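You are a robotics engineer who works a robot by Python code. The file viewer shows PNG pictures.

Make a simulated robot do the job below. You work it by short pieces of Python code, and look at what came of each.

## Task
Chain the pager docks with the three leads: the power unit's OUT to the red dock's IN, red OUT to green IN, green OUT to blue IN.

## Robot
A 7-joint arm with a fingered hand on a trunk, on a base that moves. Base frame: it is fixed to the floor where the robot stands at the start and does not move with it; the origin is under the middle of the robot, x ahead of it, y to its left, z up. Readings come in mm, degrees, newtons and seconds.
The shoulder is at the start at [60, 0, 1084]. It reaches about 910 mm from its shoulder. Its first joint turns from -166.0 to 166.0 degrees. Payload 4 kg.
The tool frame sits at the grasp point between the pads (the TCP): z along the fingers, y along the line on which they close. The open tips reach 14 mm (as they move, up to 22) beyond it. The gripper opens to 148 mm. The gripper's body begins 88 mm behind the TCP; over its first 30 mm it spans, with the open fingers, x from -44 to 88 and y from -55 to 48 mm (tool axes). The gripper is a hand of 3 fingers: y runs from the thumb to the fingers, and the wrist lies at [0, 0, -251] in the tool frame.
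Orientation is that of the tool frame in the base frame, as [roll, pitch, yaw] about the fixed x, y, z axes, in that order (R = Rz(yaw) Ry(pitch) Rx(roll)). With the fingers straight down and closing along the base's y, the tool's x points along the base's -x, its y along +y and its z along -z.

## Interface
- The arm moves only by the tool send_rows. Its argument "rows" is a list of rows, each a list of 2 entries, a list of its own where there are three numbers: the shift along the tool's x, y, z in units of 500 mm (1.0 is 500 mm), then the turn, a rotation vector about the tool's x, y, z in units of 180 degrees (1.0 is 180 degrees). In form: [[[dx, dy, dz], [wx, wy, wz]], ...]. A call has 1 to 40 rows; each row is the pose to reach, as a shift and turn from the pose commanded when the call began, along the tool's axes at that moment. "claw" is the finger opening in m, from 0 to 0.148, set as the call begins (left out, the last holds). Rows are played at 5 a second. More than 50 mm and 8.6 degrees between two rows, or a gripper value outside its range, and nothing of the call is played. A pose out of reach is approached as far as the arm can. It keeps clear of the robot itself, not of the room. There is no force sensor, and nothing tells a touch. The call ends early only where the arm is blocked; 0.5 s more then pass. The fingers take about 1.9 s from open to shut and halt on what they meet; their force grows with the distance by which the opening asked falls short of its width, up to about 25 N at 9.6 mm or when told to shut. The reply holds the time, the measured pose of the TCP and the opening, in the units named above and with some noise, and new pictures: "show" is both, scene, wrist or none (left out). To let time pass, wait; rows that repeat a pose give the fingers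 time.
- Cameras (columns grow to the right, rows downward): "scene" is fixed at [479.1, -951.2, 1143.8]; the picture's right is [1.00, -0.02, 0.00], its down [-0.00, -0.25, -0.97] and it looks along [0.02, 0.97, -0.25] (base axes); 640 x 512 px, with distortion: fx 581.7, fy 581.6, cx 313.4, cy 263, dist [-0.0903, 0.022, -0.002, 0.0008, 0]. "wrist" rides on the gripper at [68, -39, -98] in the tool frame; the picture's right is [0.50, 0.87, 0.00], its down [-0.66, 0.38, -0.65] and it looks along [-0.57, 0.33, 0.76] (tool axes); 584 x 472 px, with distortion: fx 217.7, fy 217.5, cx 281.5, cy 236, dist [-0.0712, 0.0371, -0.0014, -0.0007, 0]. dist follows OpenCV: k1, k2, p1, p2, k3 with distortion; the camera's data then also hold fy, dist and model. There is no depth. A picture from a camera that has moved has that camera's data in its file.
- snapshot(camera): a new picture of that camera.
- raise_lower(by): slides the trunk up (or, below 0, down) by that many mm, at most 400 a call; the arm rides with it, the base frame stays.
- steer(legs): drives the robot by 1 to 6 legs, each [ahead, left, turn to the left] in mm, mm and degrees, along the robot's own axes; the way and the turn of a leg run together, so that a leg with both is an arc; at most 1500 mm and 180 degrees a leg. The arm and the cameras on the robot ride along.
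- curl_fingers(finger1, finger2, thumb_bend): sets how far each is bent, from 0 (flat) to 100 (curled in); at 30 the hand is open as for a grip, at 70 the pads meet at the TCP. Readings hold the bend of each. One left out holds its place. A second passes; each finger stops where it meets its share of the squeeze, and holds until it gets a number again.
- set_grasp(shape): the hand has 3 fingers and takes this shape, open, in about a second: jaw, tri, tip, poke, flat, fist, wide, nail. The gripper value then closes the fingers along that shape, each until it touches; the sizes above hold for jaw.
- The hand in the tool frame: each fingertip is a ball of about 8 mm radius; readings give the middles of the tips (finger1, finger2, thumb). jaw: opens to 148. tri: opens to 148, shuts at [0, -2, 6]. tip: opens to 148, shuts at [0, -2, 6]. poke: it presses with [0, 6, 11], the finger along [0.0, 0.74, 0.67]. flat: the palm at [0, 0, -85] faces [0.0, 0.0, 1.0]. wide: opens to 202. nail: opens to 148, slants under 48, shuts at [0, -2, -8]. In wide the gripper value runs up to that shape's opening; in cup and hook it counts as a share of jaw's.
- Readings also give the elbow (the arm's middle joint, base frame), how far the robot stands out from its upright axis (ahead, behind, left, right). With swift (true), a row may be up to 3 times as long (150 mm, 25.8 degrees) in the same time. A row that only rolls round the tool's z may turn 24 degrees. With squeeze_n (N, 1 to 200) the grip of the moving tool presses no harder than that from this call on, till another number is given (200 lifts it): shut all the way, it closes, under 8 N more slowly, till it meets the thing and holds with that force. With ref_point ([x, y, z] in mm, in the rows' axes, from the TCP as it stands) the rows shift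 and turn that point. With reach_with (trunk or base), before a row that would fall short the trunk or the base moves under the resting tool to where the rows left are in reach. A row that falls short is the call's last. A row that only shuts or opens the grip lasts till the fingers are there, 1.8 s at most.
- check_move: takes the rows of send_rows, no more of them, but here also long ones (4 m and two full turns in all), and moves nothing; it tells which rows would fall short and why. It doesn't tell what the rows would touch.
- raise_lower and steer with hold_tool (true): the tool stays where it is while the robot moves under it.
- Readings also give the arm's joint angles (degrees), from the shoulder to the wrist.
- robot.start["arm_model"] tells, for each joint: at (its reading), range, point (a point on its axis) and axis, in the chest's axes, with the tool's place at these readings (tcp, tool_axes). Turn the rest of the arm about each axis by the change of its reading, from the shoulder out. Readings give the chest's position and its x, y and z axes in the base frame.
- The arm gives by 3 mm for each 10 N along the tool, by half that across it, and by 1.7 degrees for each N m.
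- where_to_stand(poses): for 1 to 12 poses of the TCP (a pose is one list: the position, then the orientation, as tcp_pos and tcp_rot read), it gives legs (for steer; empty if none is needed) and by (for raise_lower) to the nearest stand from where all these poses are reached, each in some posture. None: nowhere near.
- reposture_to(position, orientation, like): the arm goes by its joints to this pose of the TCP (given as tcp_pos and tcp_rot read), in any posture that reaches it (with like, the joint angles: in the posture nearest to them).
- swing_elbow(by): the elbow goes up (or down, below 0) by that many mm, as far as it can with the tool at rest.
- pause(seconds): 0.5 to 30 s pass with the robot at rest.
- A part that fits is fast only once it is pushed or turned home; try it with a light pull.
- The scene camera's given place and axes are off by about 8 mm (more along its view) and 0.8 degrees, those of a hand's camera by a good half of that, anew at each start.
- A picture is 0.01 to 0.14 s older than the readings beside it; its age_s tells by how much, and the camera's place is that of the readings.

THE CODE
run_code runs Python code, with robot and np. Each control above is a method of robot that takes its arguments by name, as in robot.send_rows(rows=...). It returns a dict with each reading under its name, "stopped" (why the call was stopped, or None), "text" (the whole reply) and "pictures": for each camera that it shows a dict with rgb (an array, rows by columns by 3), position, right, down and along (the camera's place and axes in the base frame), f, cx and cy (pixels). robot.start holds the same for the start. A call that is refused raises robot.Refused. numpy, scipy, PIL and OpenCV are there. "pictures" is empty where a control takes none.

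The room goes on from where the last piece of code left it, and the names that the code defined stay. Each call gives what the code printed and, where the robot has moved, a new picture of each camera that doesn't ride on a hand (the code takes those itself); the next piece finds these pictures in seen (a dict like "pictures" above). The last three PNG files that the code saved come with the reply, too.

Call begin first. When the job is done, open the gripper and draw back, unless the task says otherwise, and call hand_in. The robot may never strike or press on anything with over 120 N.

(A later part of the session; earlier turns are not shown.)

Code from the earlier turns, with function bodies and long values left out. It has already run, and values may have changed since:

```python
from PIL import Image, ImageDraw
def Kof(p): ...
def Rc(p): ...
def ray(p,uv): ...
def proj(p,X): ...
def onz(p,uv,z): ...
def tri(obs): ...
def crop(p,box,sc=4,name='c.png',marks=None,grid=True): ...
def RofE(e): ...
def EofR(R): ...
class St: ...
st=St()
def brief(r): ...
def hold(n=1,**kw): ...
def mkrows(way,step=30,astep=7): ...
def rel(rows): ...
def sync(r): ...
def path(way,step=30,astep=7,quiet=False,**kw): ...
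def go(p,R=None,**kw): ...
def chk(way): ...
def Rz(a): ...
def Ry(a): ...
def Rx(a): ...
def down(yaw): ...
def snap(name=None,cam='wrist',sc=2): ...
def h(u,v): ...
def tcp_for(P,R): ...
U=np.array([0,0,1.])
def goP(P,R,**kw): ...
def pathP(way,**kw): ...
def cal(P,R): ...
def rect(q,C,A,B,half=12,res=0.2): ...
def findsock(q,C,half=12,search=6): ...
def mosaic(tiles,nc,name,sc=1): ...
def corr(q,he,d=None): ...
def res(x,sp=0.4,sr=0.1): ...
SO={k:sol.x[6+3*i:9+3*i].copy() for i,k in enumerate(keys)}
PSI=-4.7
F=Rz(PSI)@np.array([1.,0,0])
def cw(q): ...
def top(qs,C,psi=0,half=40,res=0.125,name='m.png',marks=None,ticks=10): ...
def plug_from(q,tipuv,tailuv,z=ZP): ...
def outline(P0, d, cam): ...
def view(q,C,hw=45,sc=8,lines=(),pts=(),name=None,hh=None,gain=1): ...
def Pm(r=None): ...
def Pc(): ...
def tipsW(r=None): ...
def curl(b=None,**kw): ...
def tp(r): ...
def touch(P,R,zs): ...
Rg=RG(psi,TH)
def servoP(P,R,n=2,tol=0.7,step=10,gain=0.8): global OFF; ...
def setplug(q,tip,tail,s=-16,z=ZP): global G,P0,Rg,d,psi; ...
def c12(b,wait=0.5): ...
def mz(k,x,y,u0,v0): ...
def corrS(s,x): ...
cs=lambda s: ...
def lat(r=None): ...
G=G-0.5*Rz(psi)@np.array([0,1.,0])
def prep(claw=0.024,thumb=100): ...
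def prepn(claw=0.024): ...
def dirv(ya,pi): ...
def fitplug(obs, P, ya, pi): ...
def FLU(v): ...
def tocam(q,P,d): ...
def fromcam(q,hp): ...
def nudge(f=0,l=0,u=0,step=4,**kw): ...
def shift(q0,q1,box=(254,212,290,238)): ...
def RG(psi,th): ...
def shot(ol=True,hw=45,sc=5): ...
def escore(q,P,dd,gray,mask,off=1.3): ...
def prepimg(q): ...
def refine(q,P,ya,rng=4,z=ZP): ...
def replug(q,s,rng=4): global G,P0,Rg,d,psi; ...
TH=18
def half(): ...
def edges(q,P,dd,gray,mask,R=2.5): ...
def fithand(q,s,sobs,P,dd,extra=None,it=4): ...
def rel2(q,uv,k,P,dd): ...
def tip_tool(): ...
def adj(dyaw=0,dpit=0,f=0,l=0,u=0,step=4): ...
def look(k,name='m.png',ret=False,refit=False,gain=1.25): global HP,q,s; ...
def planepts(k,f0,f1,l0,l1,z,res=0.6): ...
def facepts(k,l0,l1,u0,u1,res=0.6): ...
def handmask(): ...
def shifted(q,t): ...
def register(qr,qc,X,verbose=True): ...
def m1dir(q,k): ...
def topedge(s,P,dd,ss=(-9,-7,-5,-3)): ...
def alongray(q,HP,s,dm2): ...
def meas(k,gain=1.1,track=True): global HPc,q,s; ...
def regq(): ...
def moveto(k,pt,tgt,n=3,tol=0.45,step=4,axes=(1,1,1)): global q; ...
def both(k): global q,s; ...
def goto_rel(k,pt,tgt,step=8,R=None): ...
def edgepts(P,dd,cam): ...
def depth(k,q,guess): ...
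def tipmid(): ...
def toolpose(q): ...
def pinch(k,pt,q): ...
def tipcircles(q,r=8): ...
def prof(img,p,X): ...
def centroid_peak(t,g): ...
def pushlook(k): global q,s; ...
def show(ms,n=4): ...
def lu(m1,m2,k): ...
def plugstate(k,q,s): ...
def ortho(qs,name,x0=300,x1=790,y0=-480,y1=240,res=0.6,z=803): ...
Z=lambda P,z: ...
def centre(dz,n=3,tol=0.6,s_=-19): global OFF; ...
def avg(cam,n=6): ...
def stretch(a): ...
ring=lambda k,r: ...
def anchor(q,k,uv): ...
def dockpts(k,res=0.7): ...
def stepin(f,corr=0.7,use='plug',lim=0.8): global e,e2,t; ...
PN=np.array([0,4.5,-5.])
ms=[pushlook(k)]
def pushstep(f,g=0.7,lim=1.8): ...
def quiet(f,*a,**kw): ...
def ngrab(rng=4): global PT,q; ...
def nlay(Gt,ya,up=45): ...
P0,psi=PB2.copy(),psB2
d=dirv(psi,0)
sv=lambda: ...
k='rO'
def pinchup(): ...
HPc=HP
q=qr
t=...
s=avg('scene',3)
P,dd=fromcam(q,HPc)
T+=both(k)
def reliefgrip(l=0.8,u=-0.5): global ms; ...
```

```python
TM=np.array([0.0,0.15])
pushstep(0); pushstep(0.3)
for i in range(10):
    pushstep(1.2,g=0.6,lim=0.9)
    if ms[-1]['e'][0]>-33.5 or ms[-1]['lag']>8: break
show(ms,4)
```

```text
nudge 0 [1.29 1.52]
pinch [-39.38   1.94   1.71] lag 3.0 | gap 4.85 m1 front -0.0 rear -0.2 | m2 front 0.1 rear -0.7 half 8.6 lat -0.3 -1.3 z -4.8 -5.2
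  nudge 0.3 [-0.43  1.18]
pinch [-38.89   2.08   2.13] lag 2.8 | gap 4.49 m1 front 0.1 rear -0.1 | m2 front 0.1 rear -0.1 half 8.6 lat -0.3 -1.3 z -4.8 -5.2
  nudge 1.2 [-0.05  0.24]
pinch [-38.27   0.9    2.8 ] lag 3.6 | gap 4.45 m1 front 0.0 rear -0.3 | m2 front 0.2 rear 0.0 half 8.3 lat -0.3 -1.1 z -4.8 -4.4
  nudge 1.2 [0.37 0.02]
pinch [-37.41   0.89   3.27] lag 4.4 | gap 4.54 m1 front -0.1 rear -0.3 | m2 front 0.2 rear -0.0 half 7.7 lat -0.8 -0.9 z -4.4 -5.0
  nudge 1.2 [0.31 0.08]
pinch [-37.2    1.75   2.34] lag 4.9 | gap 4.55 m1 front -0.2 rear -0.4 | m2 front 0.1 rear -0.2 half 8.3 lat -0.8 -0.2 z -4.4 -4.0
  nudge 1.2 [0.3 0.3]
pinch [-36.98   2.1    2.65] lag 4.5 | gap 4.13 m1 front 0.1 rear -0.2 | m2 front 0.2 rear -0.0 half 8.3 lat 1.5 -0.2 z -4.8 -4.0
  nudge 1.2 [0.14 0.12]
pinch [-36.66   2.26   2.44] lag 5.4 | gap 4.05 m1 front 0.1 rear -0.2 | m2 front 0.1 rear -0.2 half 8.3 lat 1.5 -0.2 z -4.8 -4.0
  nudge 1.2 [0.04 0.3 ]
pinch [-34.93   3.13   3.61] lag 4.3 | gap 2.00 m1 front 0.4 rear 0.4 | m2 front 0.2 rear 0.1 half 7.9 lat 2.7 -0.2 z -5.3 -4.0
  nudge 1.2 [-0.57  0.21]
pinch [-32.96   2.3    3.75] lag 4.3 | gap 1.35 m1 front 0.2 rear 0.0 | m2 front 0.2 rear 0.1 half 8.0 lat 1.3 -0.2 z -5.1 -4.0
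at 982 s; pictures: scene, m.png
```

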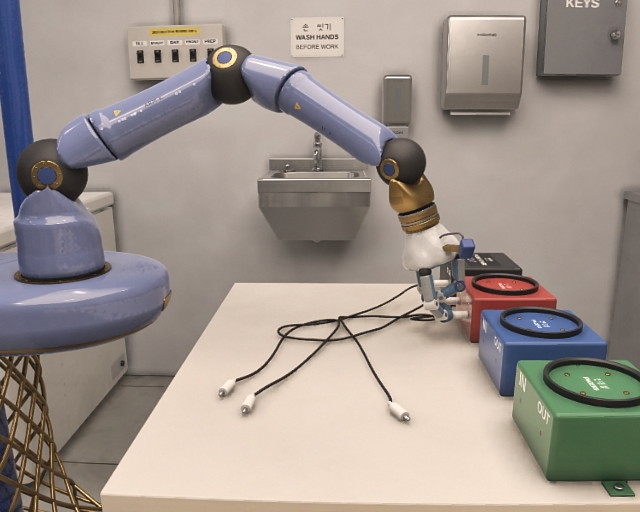

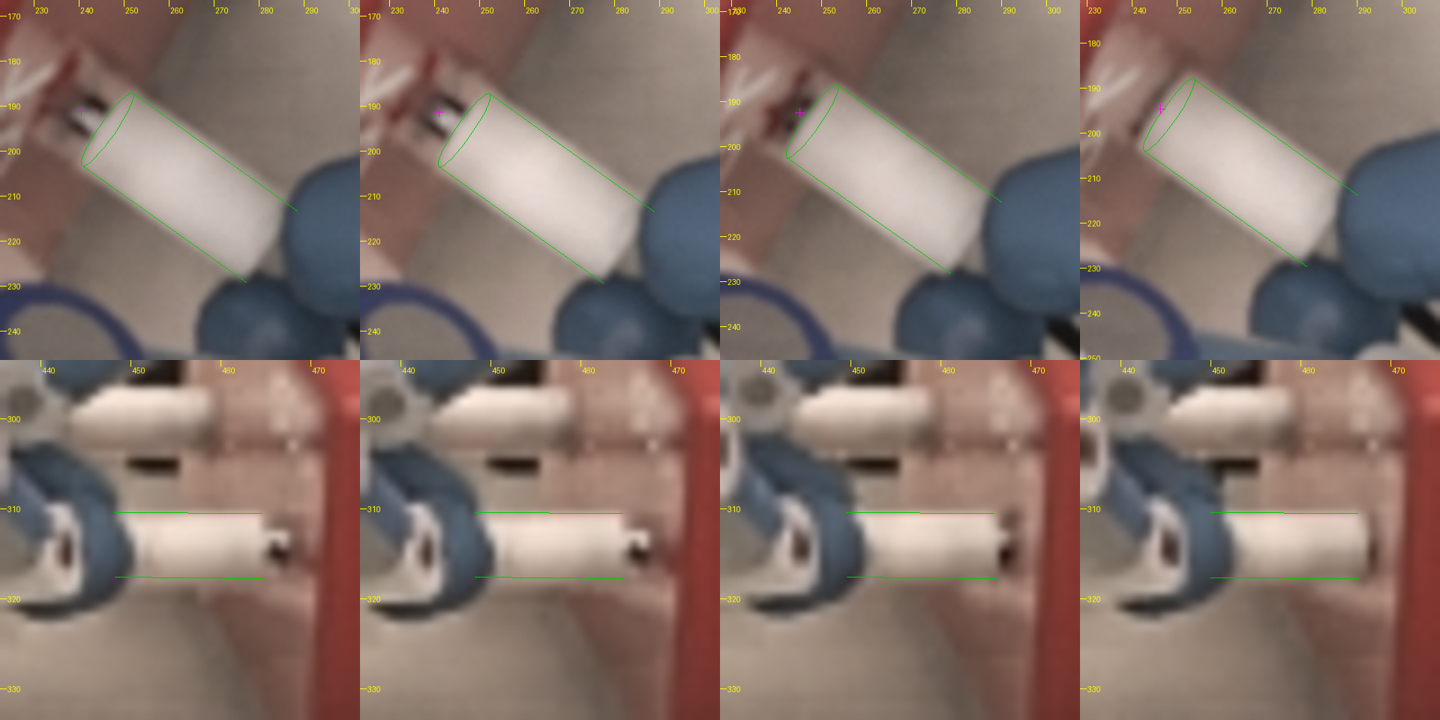

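```python
def finish():
    for f in (1.2,1.2,1.2):
        nudge(f,0,0); hold(1); ms.append(pushlook(k))
        if ms[-1]['lag']>6.2: break
    nudge(-6.5,0,-1.2,step=2); hold(1); ms.append(pushlook(k))
    nudge(-4.5,0,-1.5,step=2); hold(1); ms.append(pushlook(k))
    c12(60,0.8); nudge(-4,0,45,step=6); hold(1); ms.append(pushlook(k)); show(ms,4)
finish()
```

```text
pinch [-32.72   2.46   3.68] lag 5.3 | gap 3.49 m1 front 0.3 rear 0.1 | m2 front 0.2 rear 0.1 half 8.0 lat 1.3 -0.2 z -5.1 -4.0
pinch [-33.23   2.17   3.6 ] lag 5.5 | gap 3.92 m1 front 0.2 rear -0.0 | m2 front 0.2 rear 0.0 half 7.9 lat 2.0 1.7 z -5.0 -4.8
pinch [-32.25   1.85   3.6 ] lag 5.9 | gap 3.89 m1 front 0.0 rear -0.3 | m2 front 0.2 rear 0.1 half 8.0 lat 2.0 1.5 z -5.0 -4.2
pinch [-32.34   2.1    3.49] lag 2.4 | gap 3.65 m1 front 0.2 rear -0.1 | m2 front 0.2 rear 0.1 half 8.8 lat -1.1 -1.9 z -5.4 -4.6
pinch [-32.74   2.22   3.53] lag 0.9 | gap 3.66 m1 front 0.1 rear -0.1 | m2 front 0.2 rear 0.1 half 8.4 lat -3.2 -4.8 z -5.4 -6.4
c 60 [60.0, 60.0, 100.0] [[22.9, 12.8, 5.8], [-22.9, 12.5, 4.9]] [827.47 828.58]
pinch [-45.2    1.87  34.43] lag 1.6 | gap 3.61 m1 front 0.4 rear 0.3 | m2 front 0.2 rear 0.0 half 22.9 lat -0.4 -0.6 z 5.8 4.9
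at 991 s; pictures: scene, m.png
```

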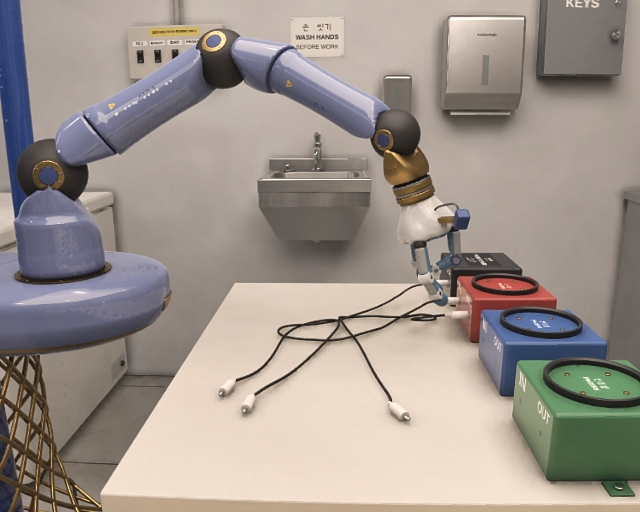

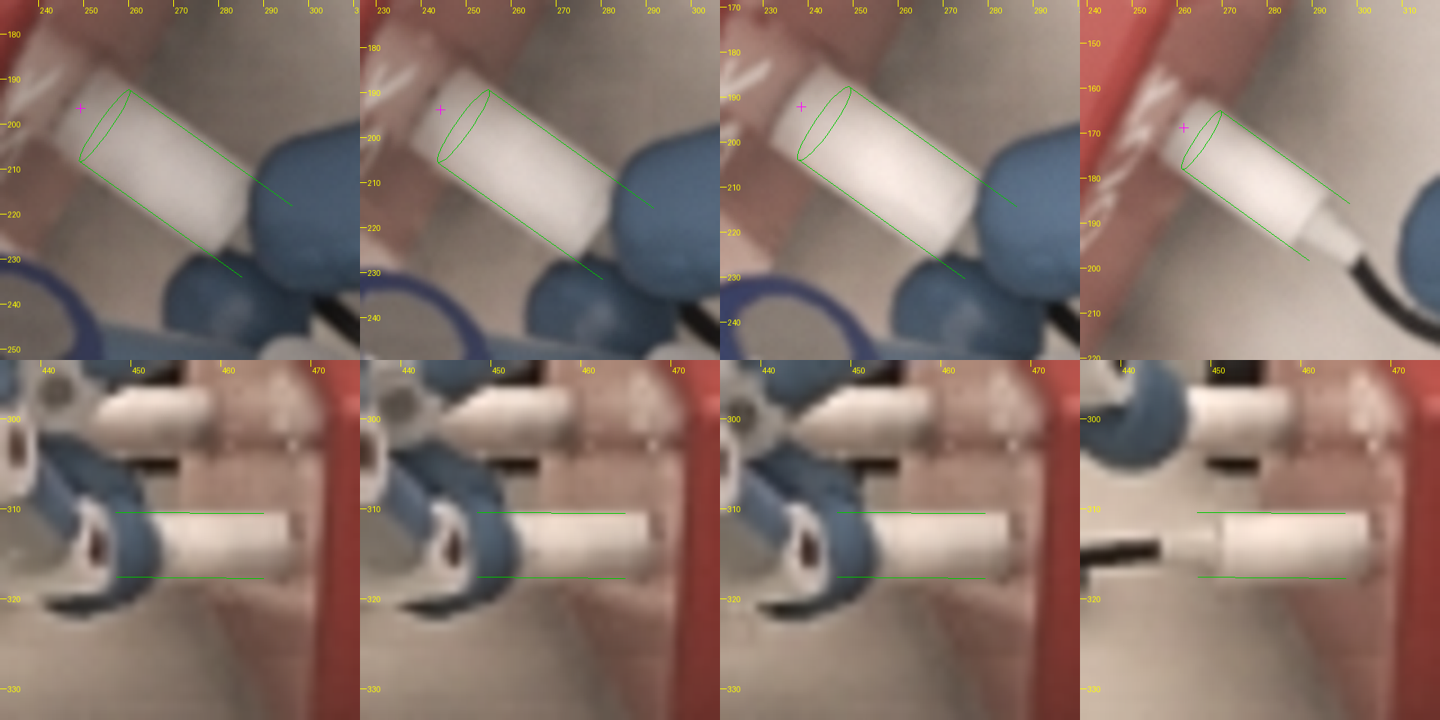

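```python
def tonative():
    nudge(-100,-20,70,step=20)
    hold(1,squeeze_n=200); robot.curl_fingers(finger1=55,finger2=55); robot.set_grasp(shape='nail'); hold(4,claw=0.030,squeeze_n=8)
tonative()
r=robot.steer(legs=[[0,-140,0]]); sync(r); print(r['robot x, y, heading'],r['stopped'])
PT=np.array([0,-4.3,-8.]); R=down(-70)
r=robot.reposture_to(position=list(tcp_for(np.array([580,-320,920.]),R)),orientation=list(EofR(R)),like=[10,40,-10,85,10,55,-30]); sync(r); brief(r)
q=cw(snap('w'))
```

```text
[12.5, -128.3, 0.2] None
t 1002.6 pos [584.1, -318.0, 912.4] rot [180.0, -0.1, 110.0] gap 30.7 stop None J [20.5, 41.2, -0.1, 78.2, 0.2, 60.6, -40.5]
at 1003 s; pictures: scene, w.png
```

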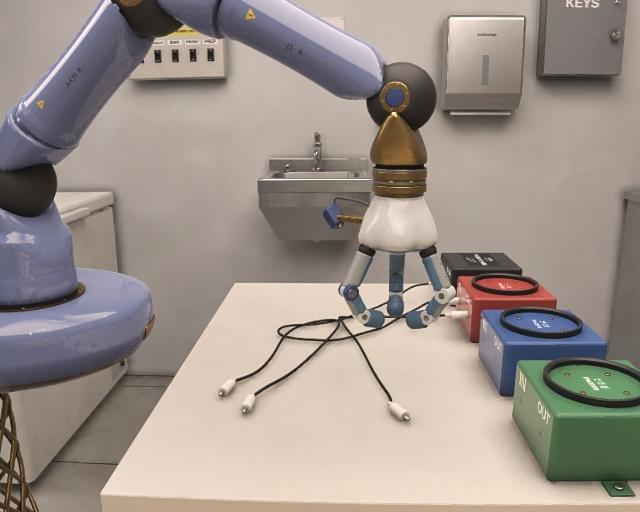

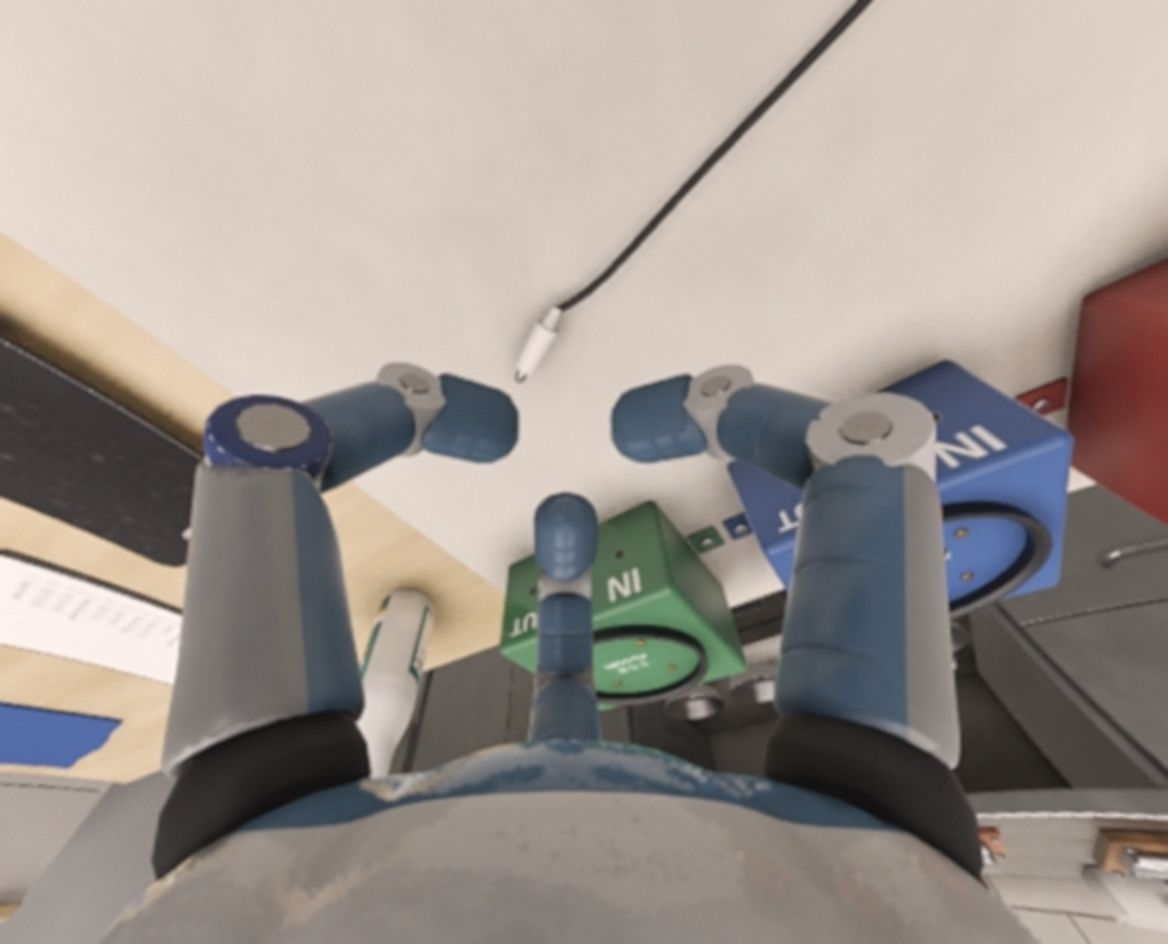

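```python
setplug(q,h(520,377),h(556,309),-13); replug(q,-13,4)
T=[]; ngrab(3); mosaic(T,2,'m.png')
```

```text
len 41.14688338788857
plug [ 591.18 -351.25  806.4 ] -68.2
refine: moved [ 0.46 -1.25  0.  ] dyaw -0.1 score 23.6
plug [ 591.63 -352.5   806.4 ] -68.3
refine: moved [1.98 1.13 0.  ] dyaw 0.1 score 25.8
plug [ 593.61 -351.37  806.4 ] -68.2
  err [ 0.63 -0.32 -1.01] psi -68.3
[ 2.52 -0.4   1.8 ] [808.2 807.5 808.2]
[74.0, 74.0, 59.0] [[7.7, 7.0, -10.4], [-7.0, 7.1, -10.0], [-0.1, -16.7, -8.8]] gap 13.1
[74.0, 74.0, 59.0] [[7.7, 7.0, -10.4], [-7.0, 7.1, -10.0], [-0.1, -16.7, -8.8]] gap 13.0
at 1011 s; pictures: scene, m.png
```

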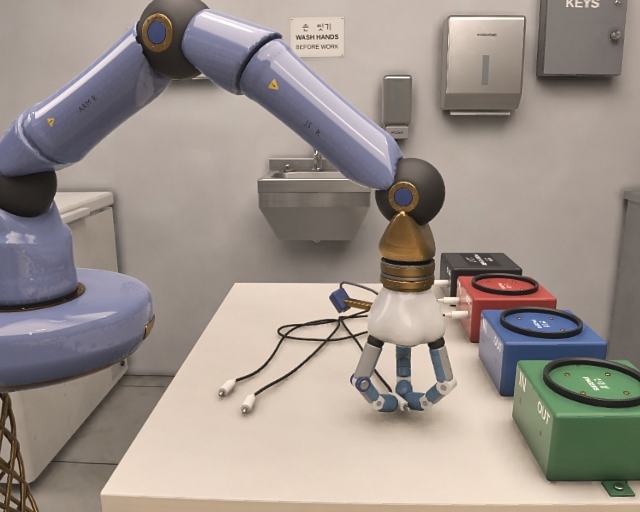

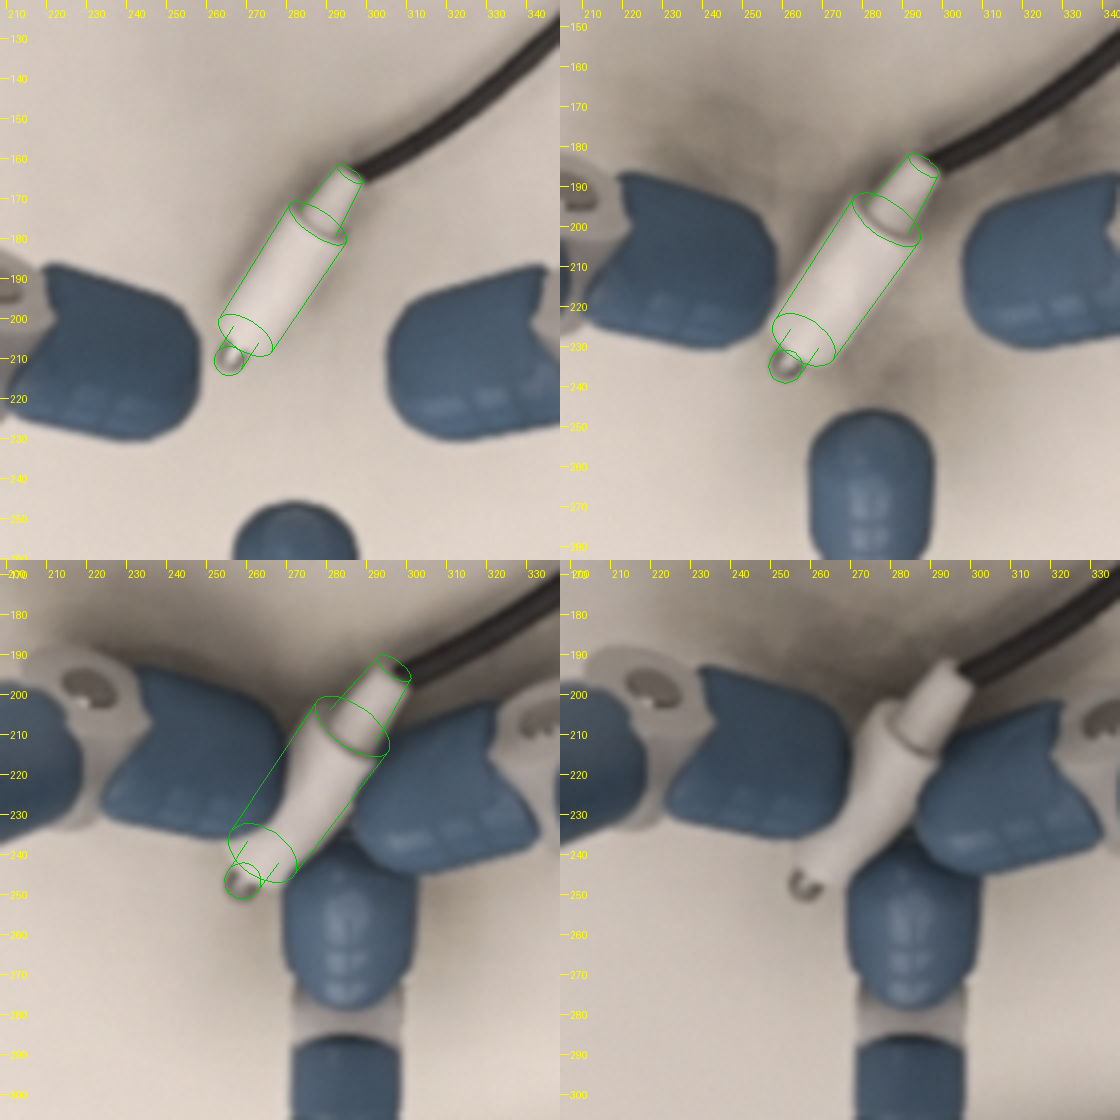

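```python
T=[]
sv=lambda: T.append(view(cs(snap(cam='scene')),np.array([560,-200,830.]),170,2,hh=110))
goP(np.array([595,-395,835.]),down(-75),step=6,astep=3,quiet=True); print(tp(st.last)); sv()
goP(np.array([600,-440,850.]),down(-75),step=6,astep=3,quiet=True); print(tp(st.last)); sv()
mosaic(T,2,'m.png',1.3)
```

```text
[74.0, 74.0, 59.0] [[7.7, 7.0, -10.4], [-7.0, 7.1, -10.0], [-0.1, -16.7, -8.8]] gap 13.0
[74.0, 74.0, 59.0] [[7.7, 7.0, -10.4], [-7.0, 7.1, -10.0], [-0.1, -16.7, -8.8]] gap 13.0
at 1015 s; pictures: scene, m.png
```

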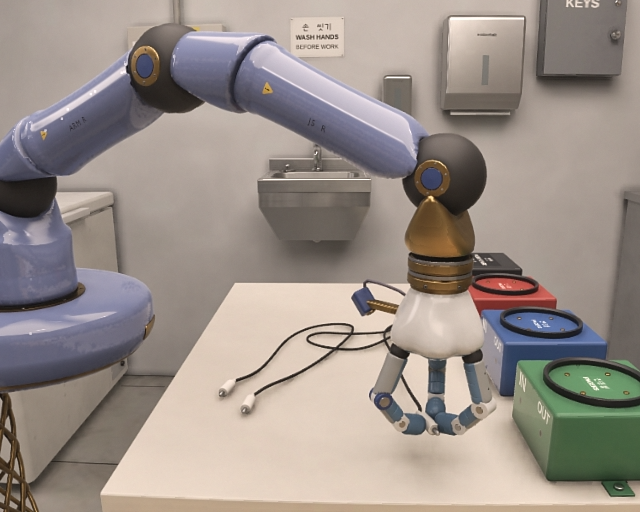

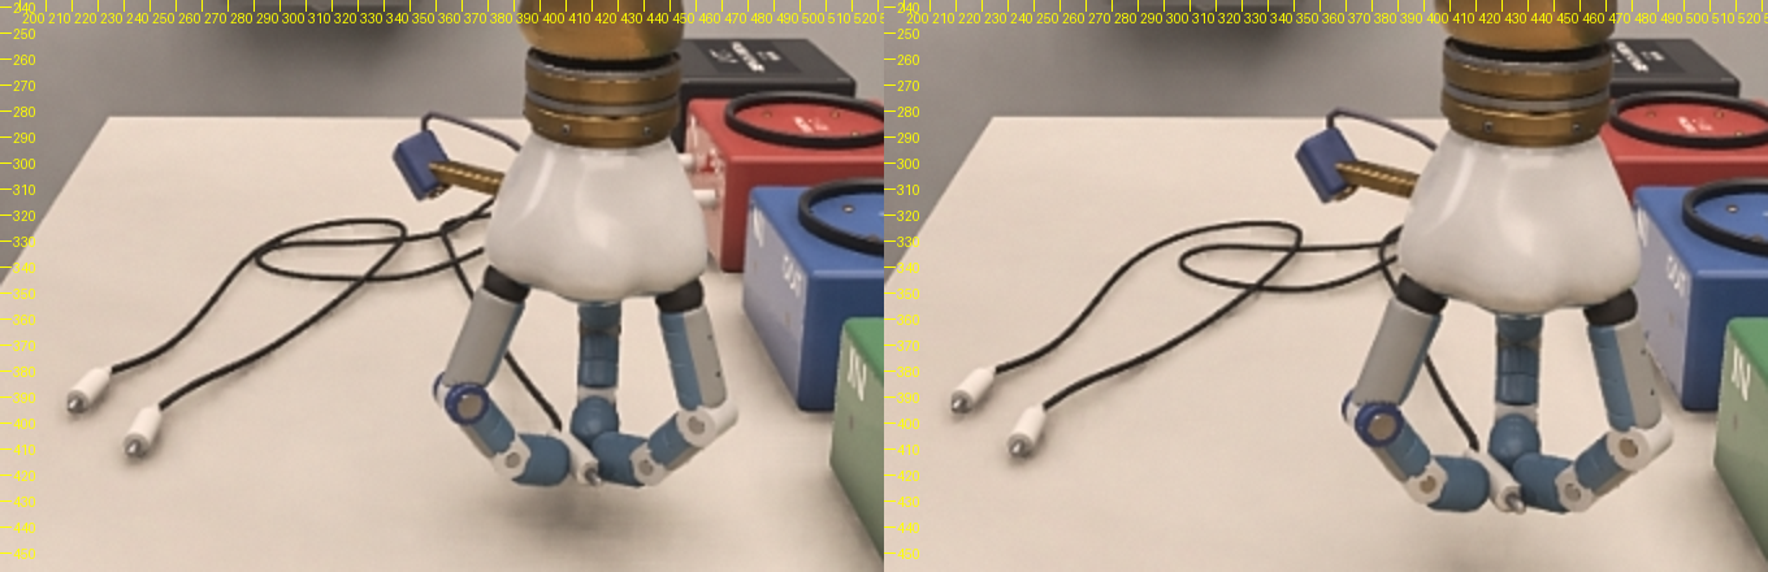

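```python
T=[]; k='gI'
goP(np.array([600,-455,885.]),down(-70),step=6,astep=3,quiet=True); print(tp(st.last))
pathP([(np.array([570,-420,850.]),down(-40)),(np.array([575,-385,835.]),down(0))],step=8,astep=4,quiet=True); print(tp(st.last)); sv()
Gt=SO[k]-65*F
goP(Z(Gt,832),down(PSI+10),step=8,astep=3); sv()
mosaic(T,2,'m.png',1.3); q=cw(snap('w'))
```

```text
[74.0, 74.0, 59.0] [[7.7, 7.0, -10.4], [-7.0, 7.1, -10.0], [-0.1, -16.7, -8.8]] gap 13.0
[74.0, 74.0, 59.0] [[7.7, 7.0, -10.4], [-7.0, 7.1, -10.0], [-0.1, -16.7, -8.8]] gap 12.8
at [649.5, -373.7, 823.5] [-179.9, -0.1, -174.8] err [ 1.03 -1.17 -0.5 ] 0.17 gap 12.8 J [29.7, 65.1, 15.8, 49.9, -15.7, 66.8, -111.5]
at 1024 s; pictures: scene, m.png, w.png
```

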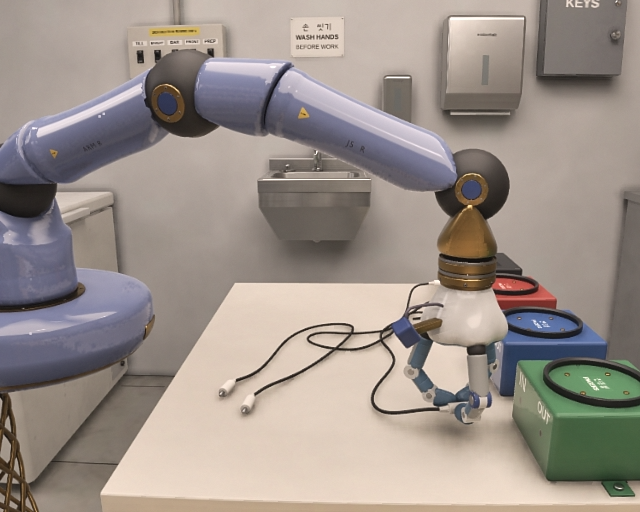

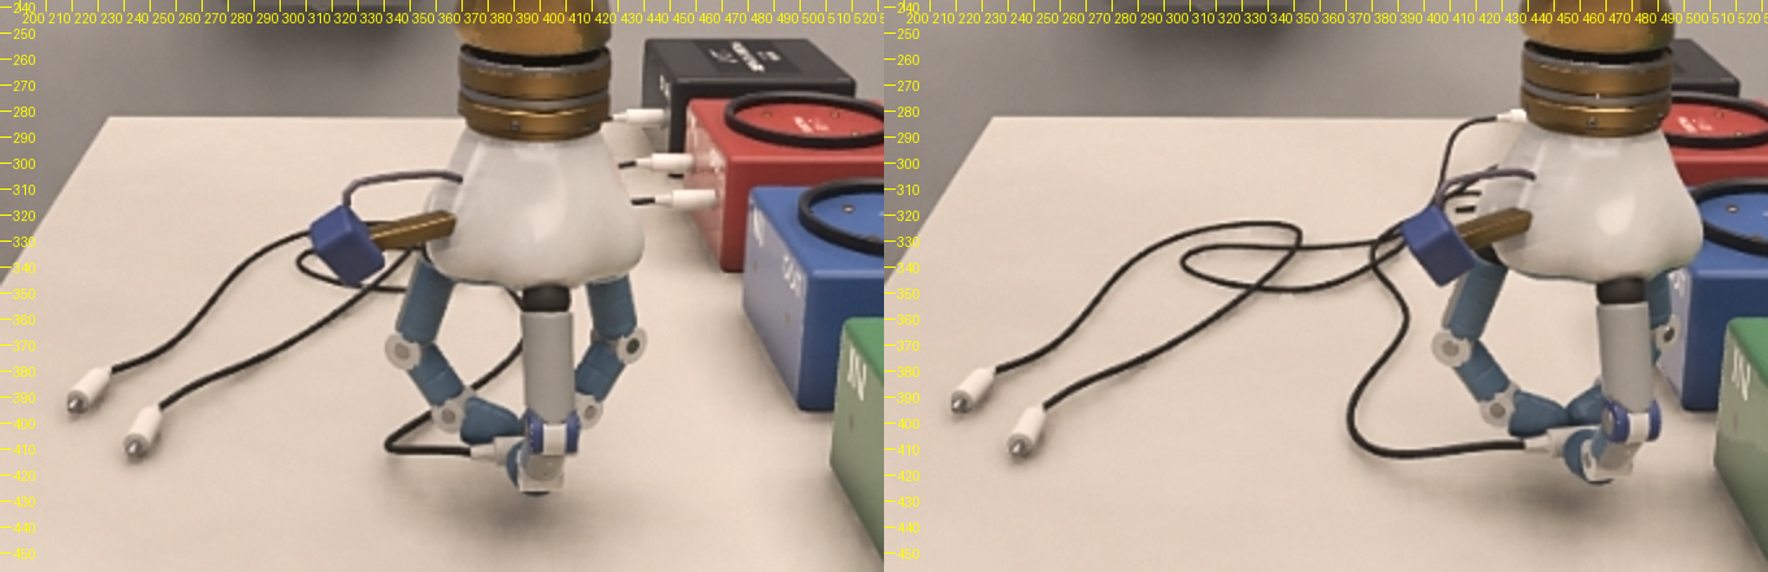

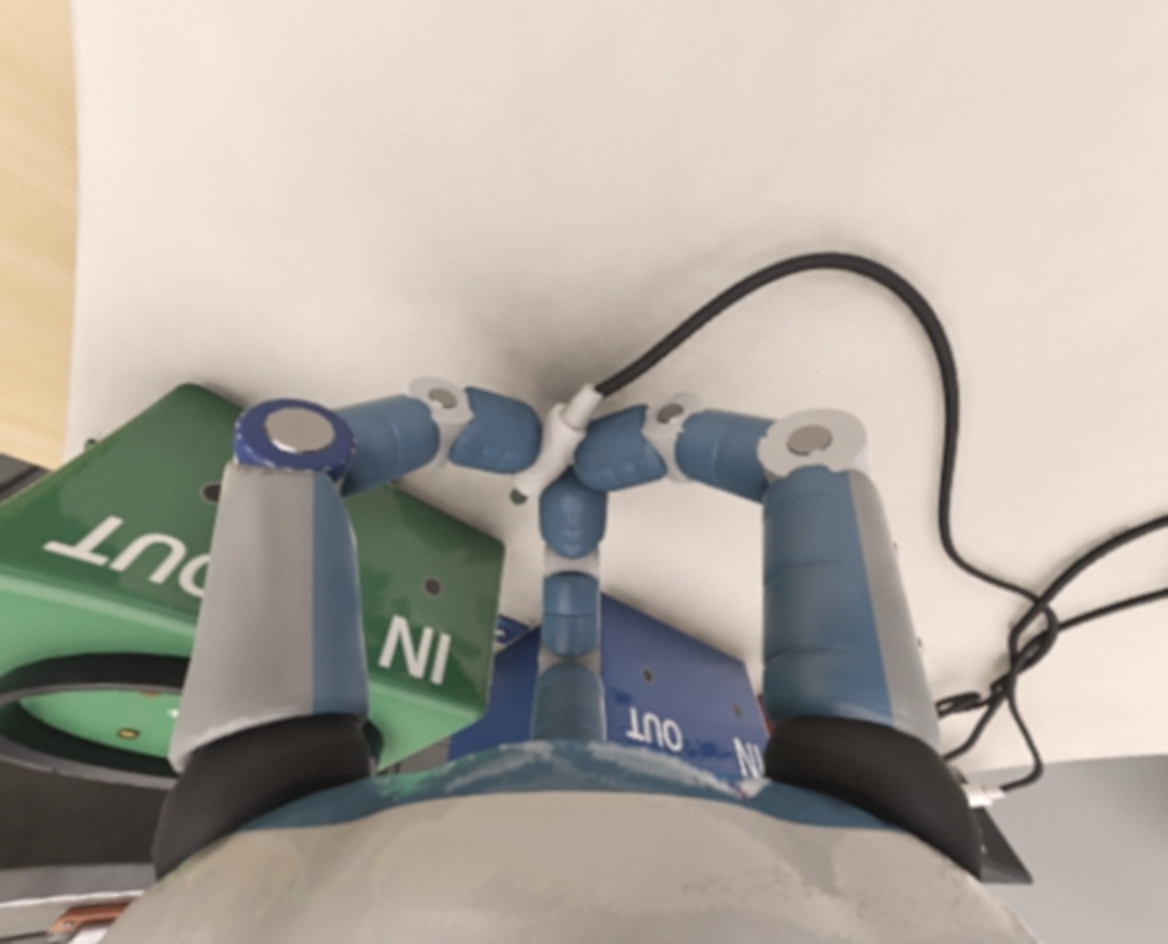

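```python
T=[]
q=nlay(Gt,PSI+8)
mosaic(T,2,'m.png'); q=cw(snap('w'))
```

```text
[ 649.66 -378.26  808.51] [810.89 811.46 809.36]
at 1030 s; pictures: scene, m.png, w.png
```

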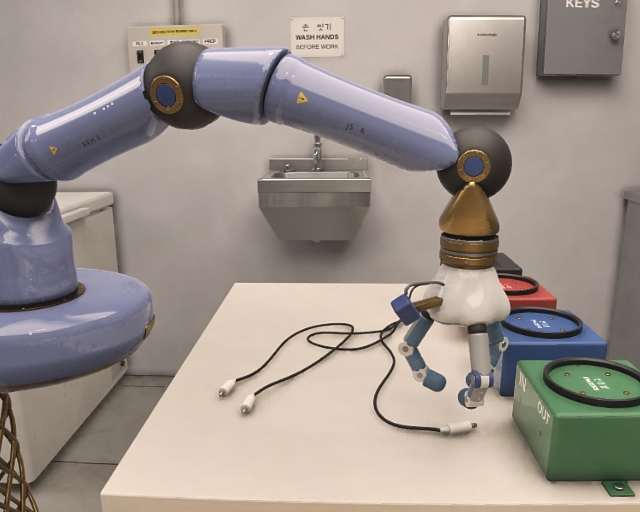

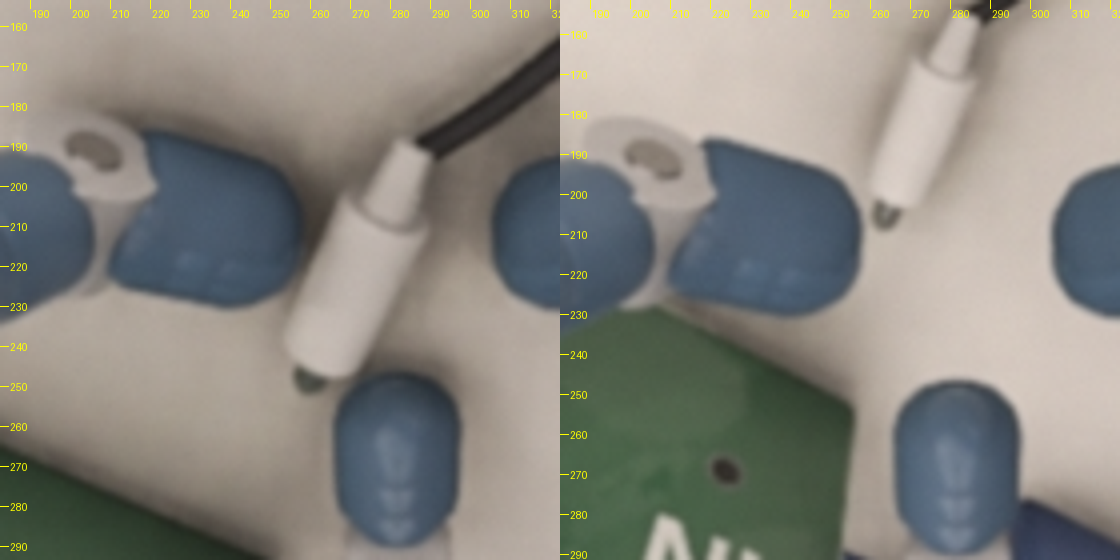

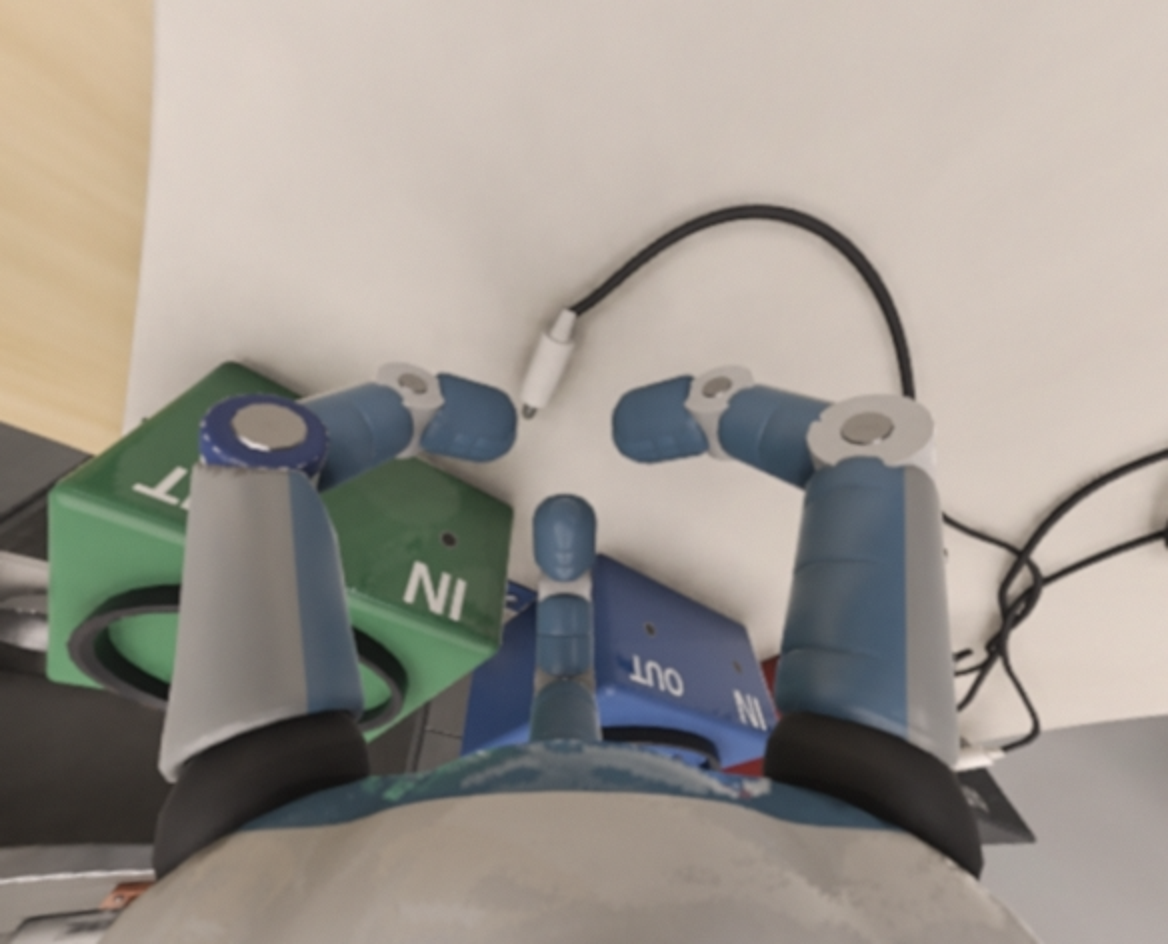

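```python
setplug(q,h(528,411),h(571,311),-19); replug(q,-19,4); print(FLU(P0-SO[k]))
def topinch(hover,like):
    global PT,q
    goP(np.array(hover)+np.array([-20,0,10.]),st.R,step=25,quiet=True)
    prepn(0.027)
    PT=np.array([0,7,-4.5])
    R=RG(psi,TH); p=tcp_for(np.array(hover),R)
    r=robot.reposture_to(position=list(p),orientation=list(EofR(R)),like=like); sync(r); brief(r)
    chk([(tcp_for(G+40*U,R),R),(tcp_for(G,R),R),(tcp_for(SO[k]-15*F,RG(PSI,TH)),RG(PSI,TH))])
    goP(G+70*U-10*F,Rg,step=20); hold(1)
    q=cw(snap('w')); replug(q,-19,4); T.append(view(q,P0-10*d,60,5,outline(P0,d,q['position']),pts=[SO[k]]))
    p,R=toolpose(q); go(st.p+st.R@PT+(G+16*U-(p+R@PT))-Rg@PT,Rg,step=10,quiet=True)
    q=centre(12); T.append(view(q,P0-10*d,60,5,outline(P0,d,q['position'])))
    mosaic(T,2,'m.png')
T=[]; topinch([570,-350,940.],[0,50,-35,90,45,45,120])
```

```text
len 42.14183229998098
plug [ 660.11 -377.31  806.4 ] 10.6
refine: moved [0.15 0.3  0.  ] dyaw 1.6 score 25.6
plug [ 660.26 -377.02  806.4 ] 12.2
[-53.63   0.73 -32.4 ]
nail [67.0, 68.0, 56.0] [[19.0, 11.6, -7.7], [-19.3, 11.0, -8.4], [0.1, -21.3, -8.0]] gap 27.7
prep [67.0, 68.0, 100.0] [[19.0, 11.6, -7.7], [-19.3, 11.0, -8.4], [0.6, 28.1, -38.1]] gap 24.8
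t 1044.6 pos [579.1, -350.1, 937.3] rot [-161.8, 0.2, -78.0] gap 24.7 stop None J [1.9, 36.9, -38.6, 93.1, 46.2, 52.0, 108.1]
every row is in reach
fingertips at the last pose, as now bent (base frame): [[691.0, -398.0, 841.0], [694.0, -360.0, 841.0], [667.0, -377.0, 865.0]]
at [636.8, -377.0, 875.2] [-162.2, -0.2, -77.7] err [-2.8   1.52  0.92] 0.29 gap 24.7 J [8.2, 51.9, -34.4, 77.1, 50.1, 52.6, 109.6]
refine: moved [1.21 0.13 0.  ] dyaw -0.6 score 27.0
plug [ 661.47 -376.88  806.4 ] 11.7
  err [-1.25 -0.17 -3.73] psi 11.4
  err [-0.17  0.18 -0.82] psi 11.1
  err [ 0.35  0.56 -1.39] psi 11.4
at 1051 s; pictures: scene, w.png, m.png
```

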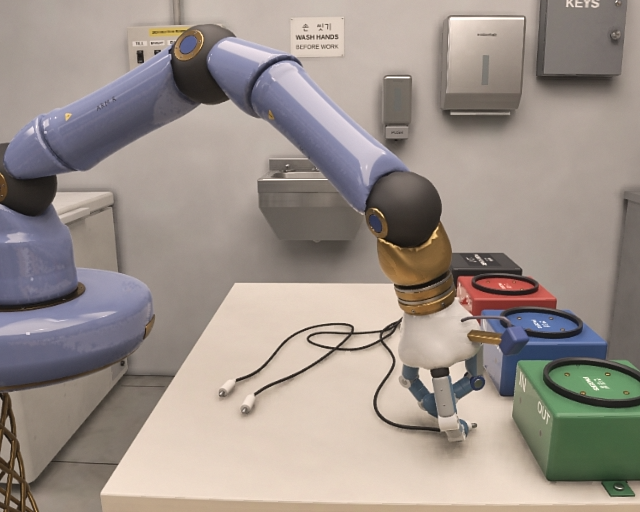

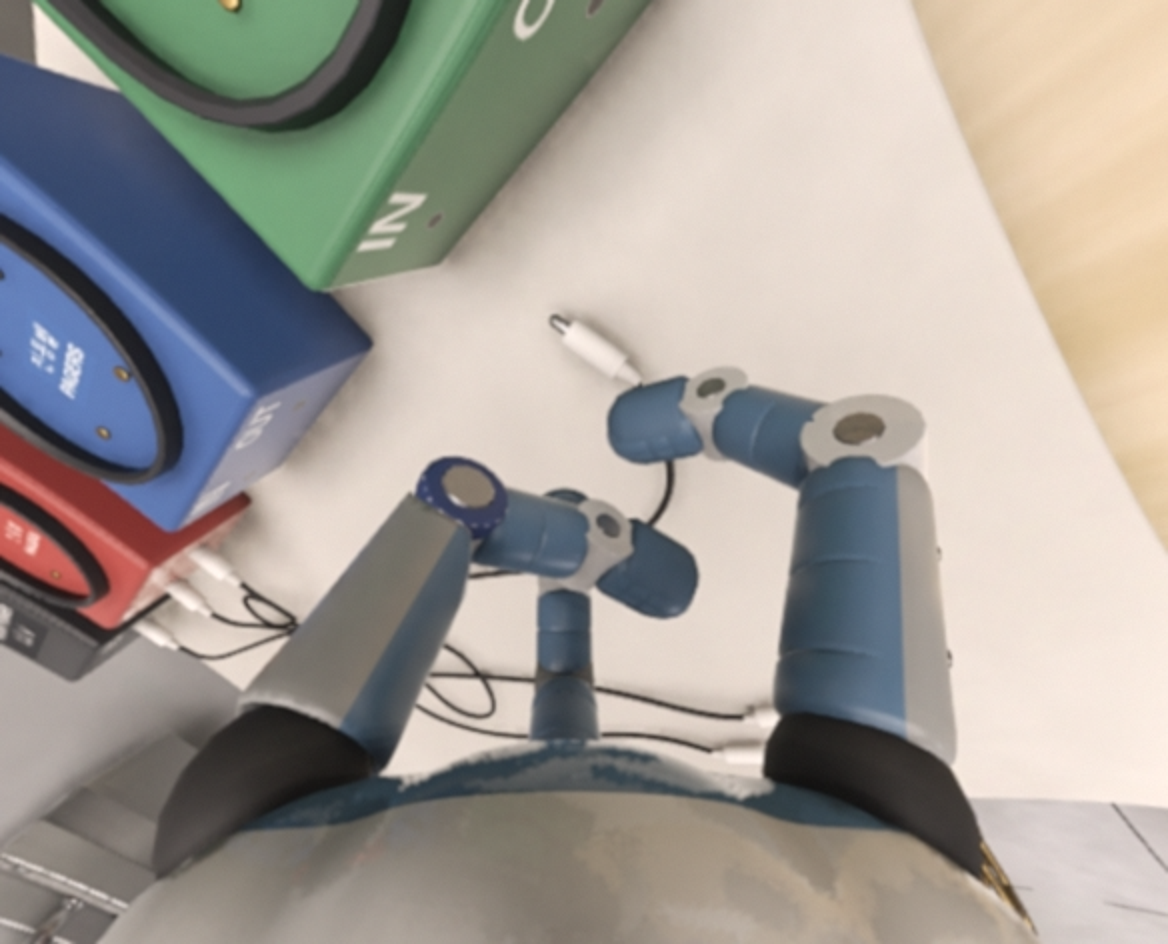

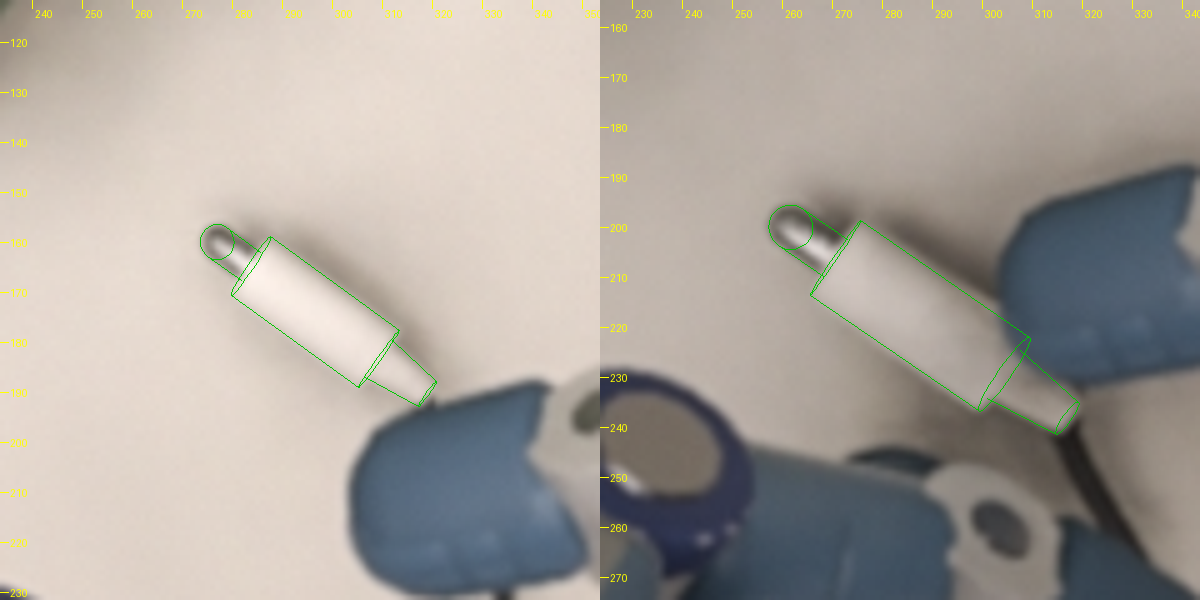

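```python
go(st.p+0.5*U,quiet=True); T=[]; pinchup()
```

```text
[-0.24 -0.99  3.24] [811.35 812.07 835.78]
c 86 [71.0, 71.0, 100.0] [[12.1, 6.1, -3.9], [-11.7, 6.0, -5.4]] [809.39 810.77]
half 11.9 lat -0.8 -0.7 z -3.9 -5.4
c 90 [71.0, 71.0, 100.0] [[10.2, 5.7, -2.2], [-11.8, 5.3, -2.7]] [809.69 810.21]
half 11.0 lat -0.2 -1.3 z -2.2 -2.7
c 90 [71.0, 71.0, 100.0] [[11.2, 4.6, -2.0], [-11.3, 4.3, -2.6]] [809.84 810.42]
half 11.2 lat -1.6 -1.9 z -2.0 -2.6
half 11.2 lat -1.6 -1.9 z -2.0 -2.6
at 1060 s; pictures: scene, m.png
```

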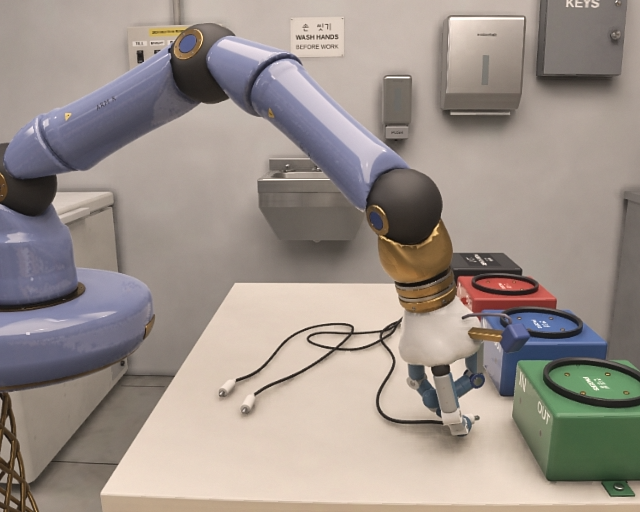

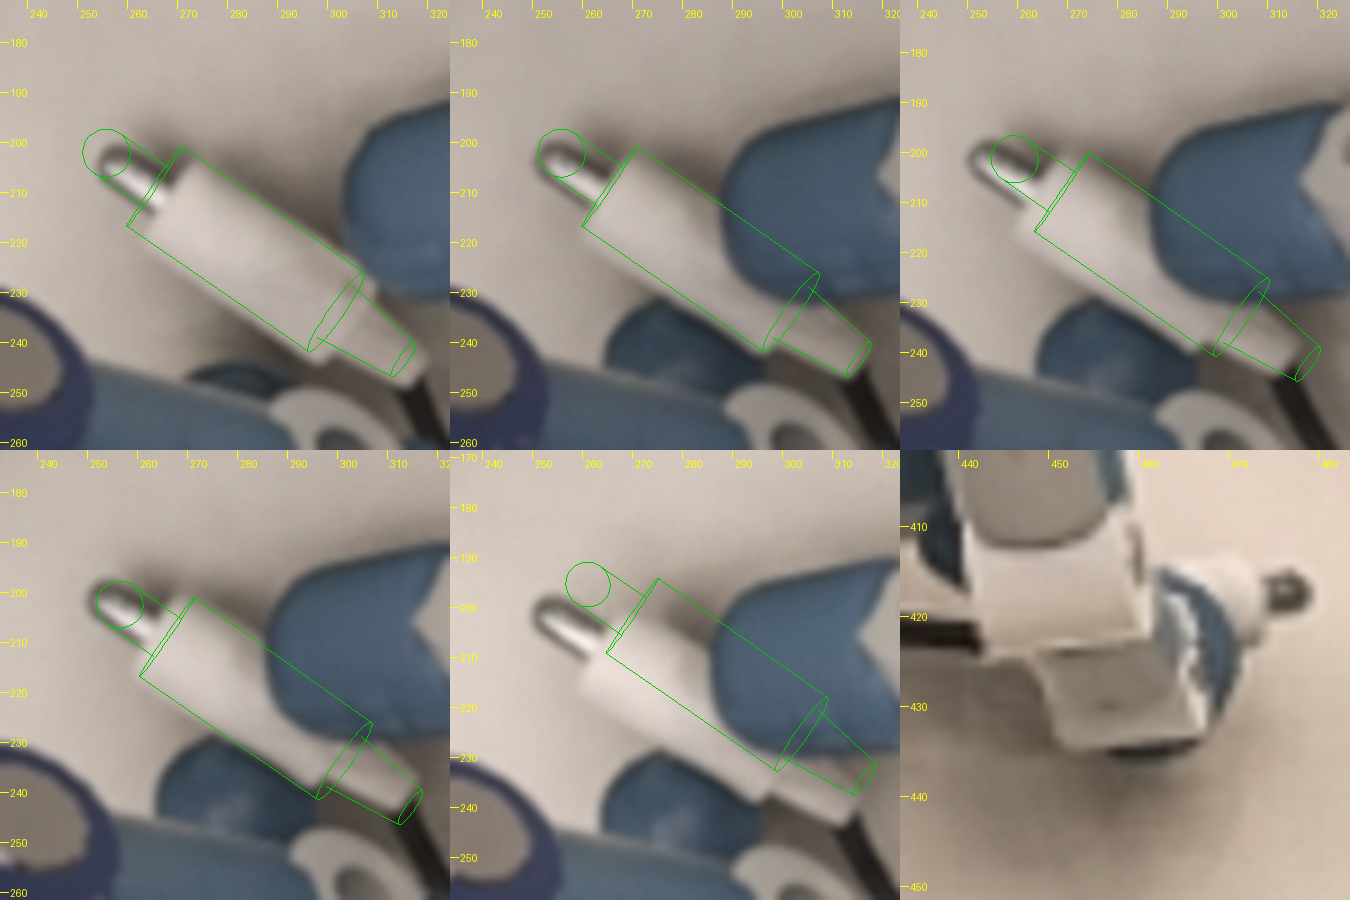

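```python
def toref():
    global PT,q,s
    PT=np.array([0,5.2,-2.]); R=RG(PSI,TH)
    pathP([(SO[k]-(25+9.5+20)*F+3*U,R)],step=2.5,astep=1.5,quiet=False); hold(2); print(lat())
    q=avg('wrist',4); s=avg('scene',5)
    uv,sc_,im=findsock(q,SO[k]); print(uv,sc_,proj(q,SO[k]),proj(s,SO[k]))
    mosaic([view(q,SO[k]-25*F,56,8,pts=[SO[k]]),view(s,SO[k]-30*F,56,8,pts=[SO[k]])],2,'m.png')
    Image.fromarray(q['rgb']).resize((1168,944),Image.BICUBIC).save('w.png')
toref()
```

```text
at [663.5, -377.1, 842.1] [-162.1, -0.5, -94.5] err [-1.38  1.03  0.59] 0.55 gap 31.4 J [4.1, 57.8, -37.6, 73.9, 52.2, 47.5, 128.6]
half 11.2 lat -1.6 -1.9 z -2.0 -2.6
[209.88 168.13] 16.66516 [211.91 168.01] [519.32 399.76]
at 1063 s; pictures: scene, m.png, w.png
```

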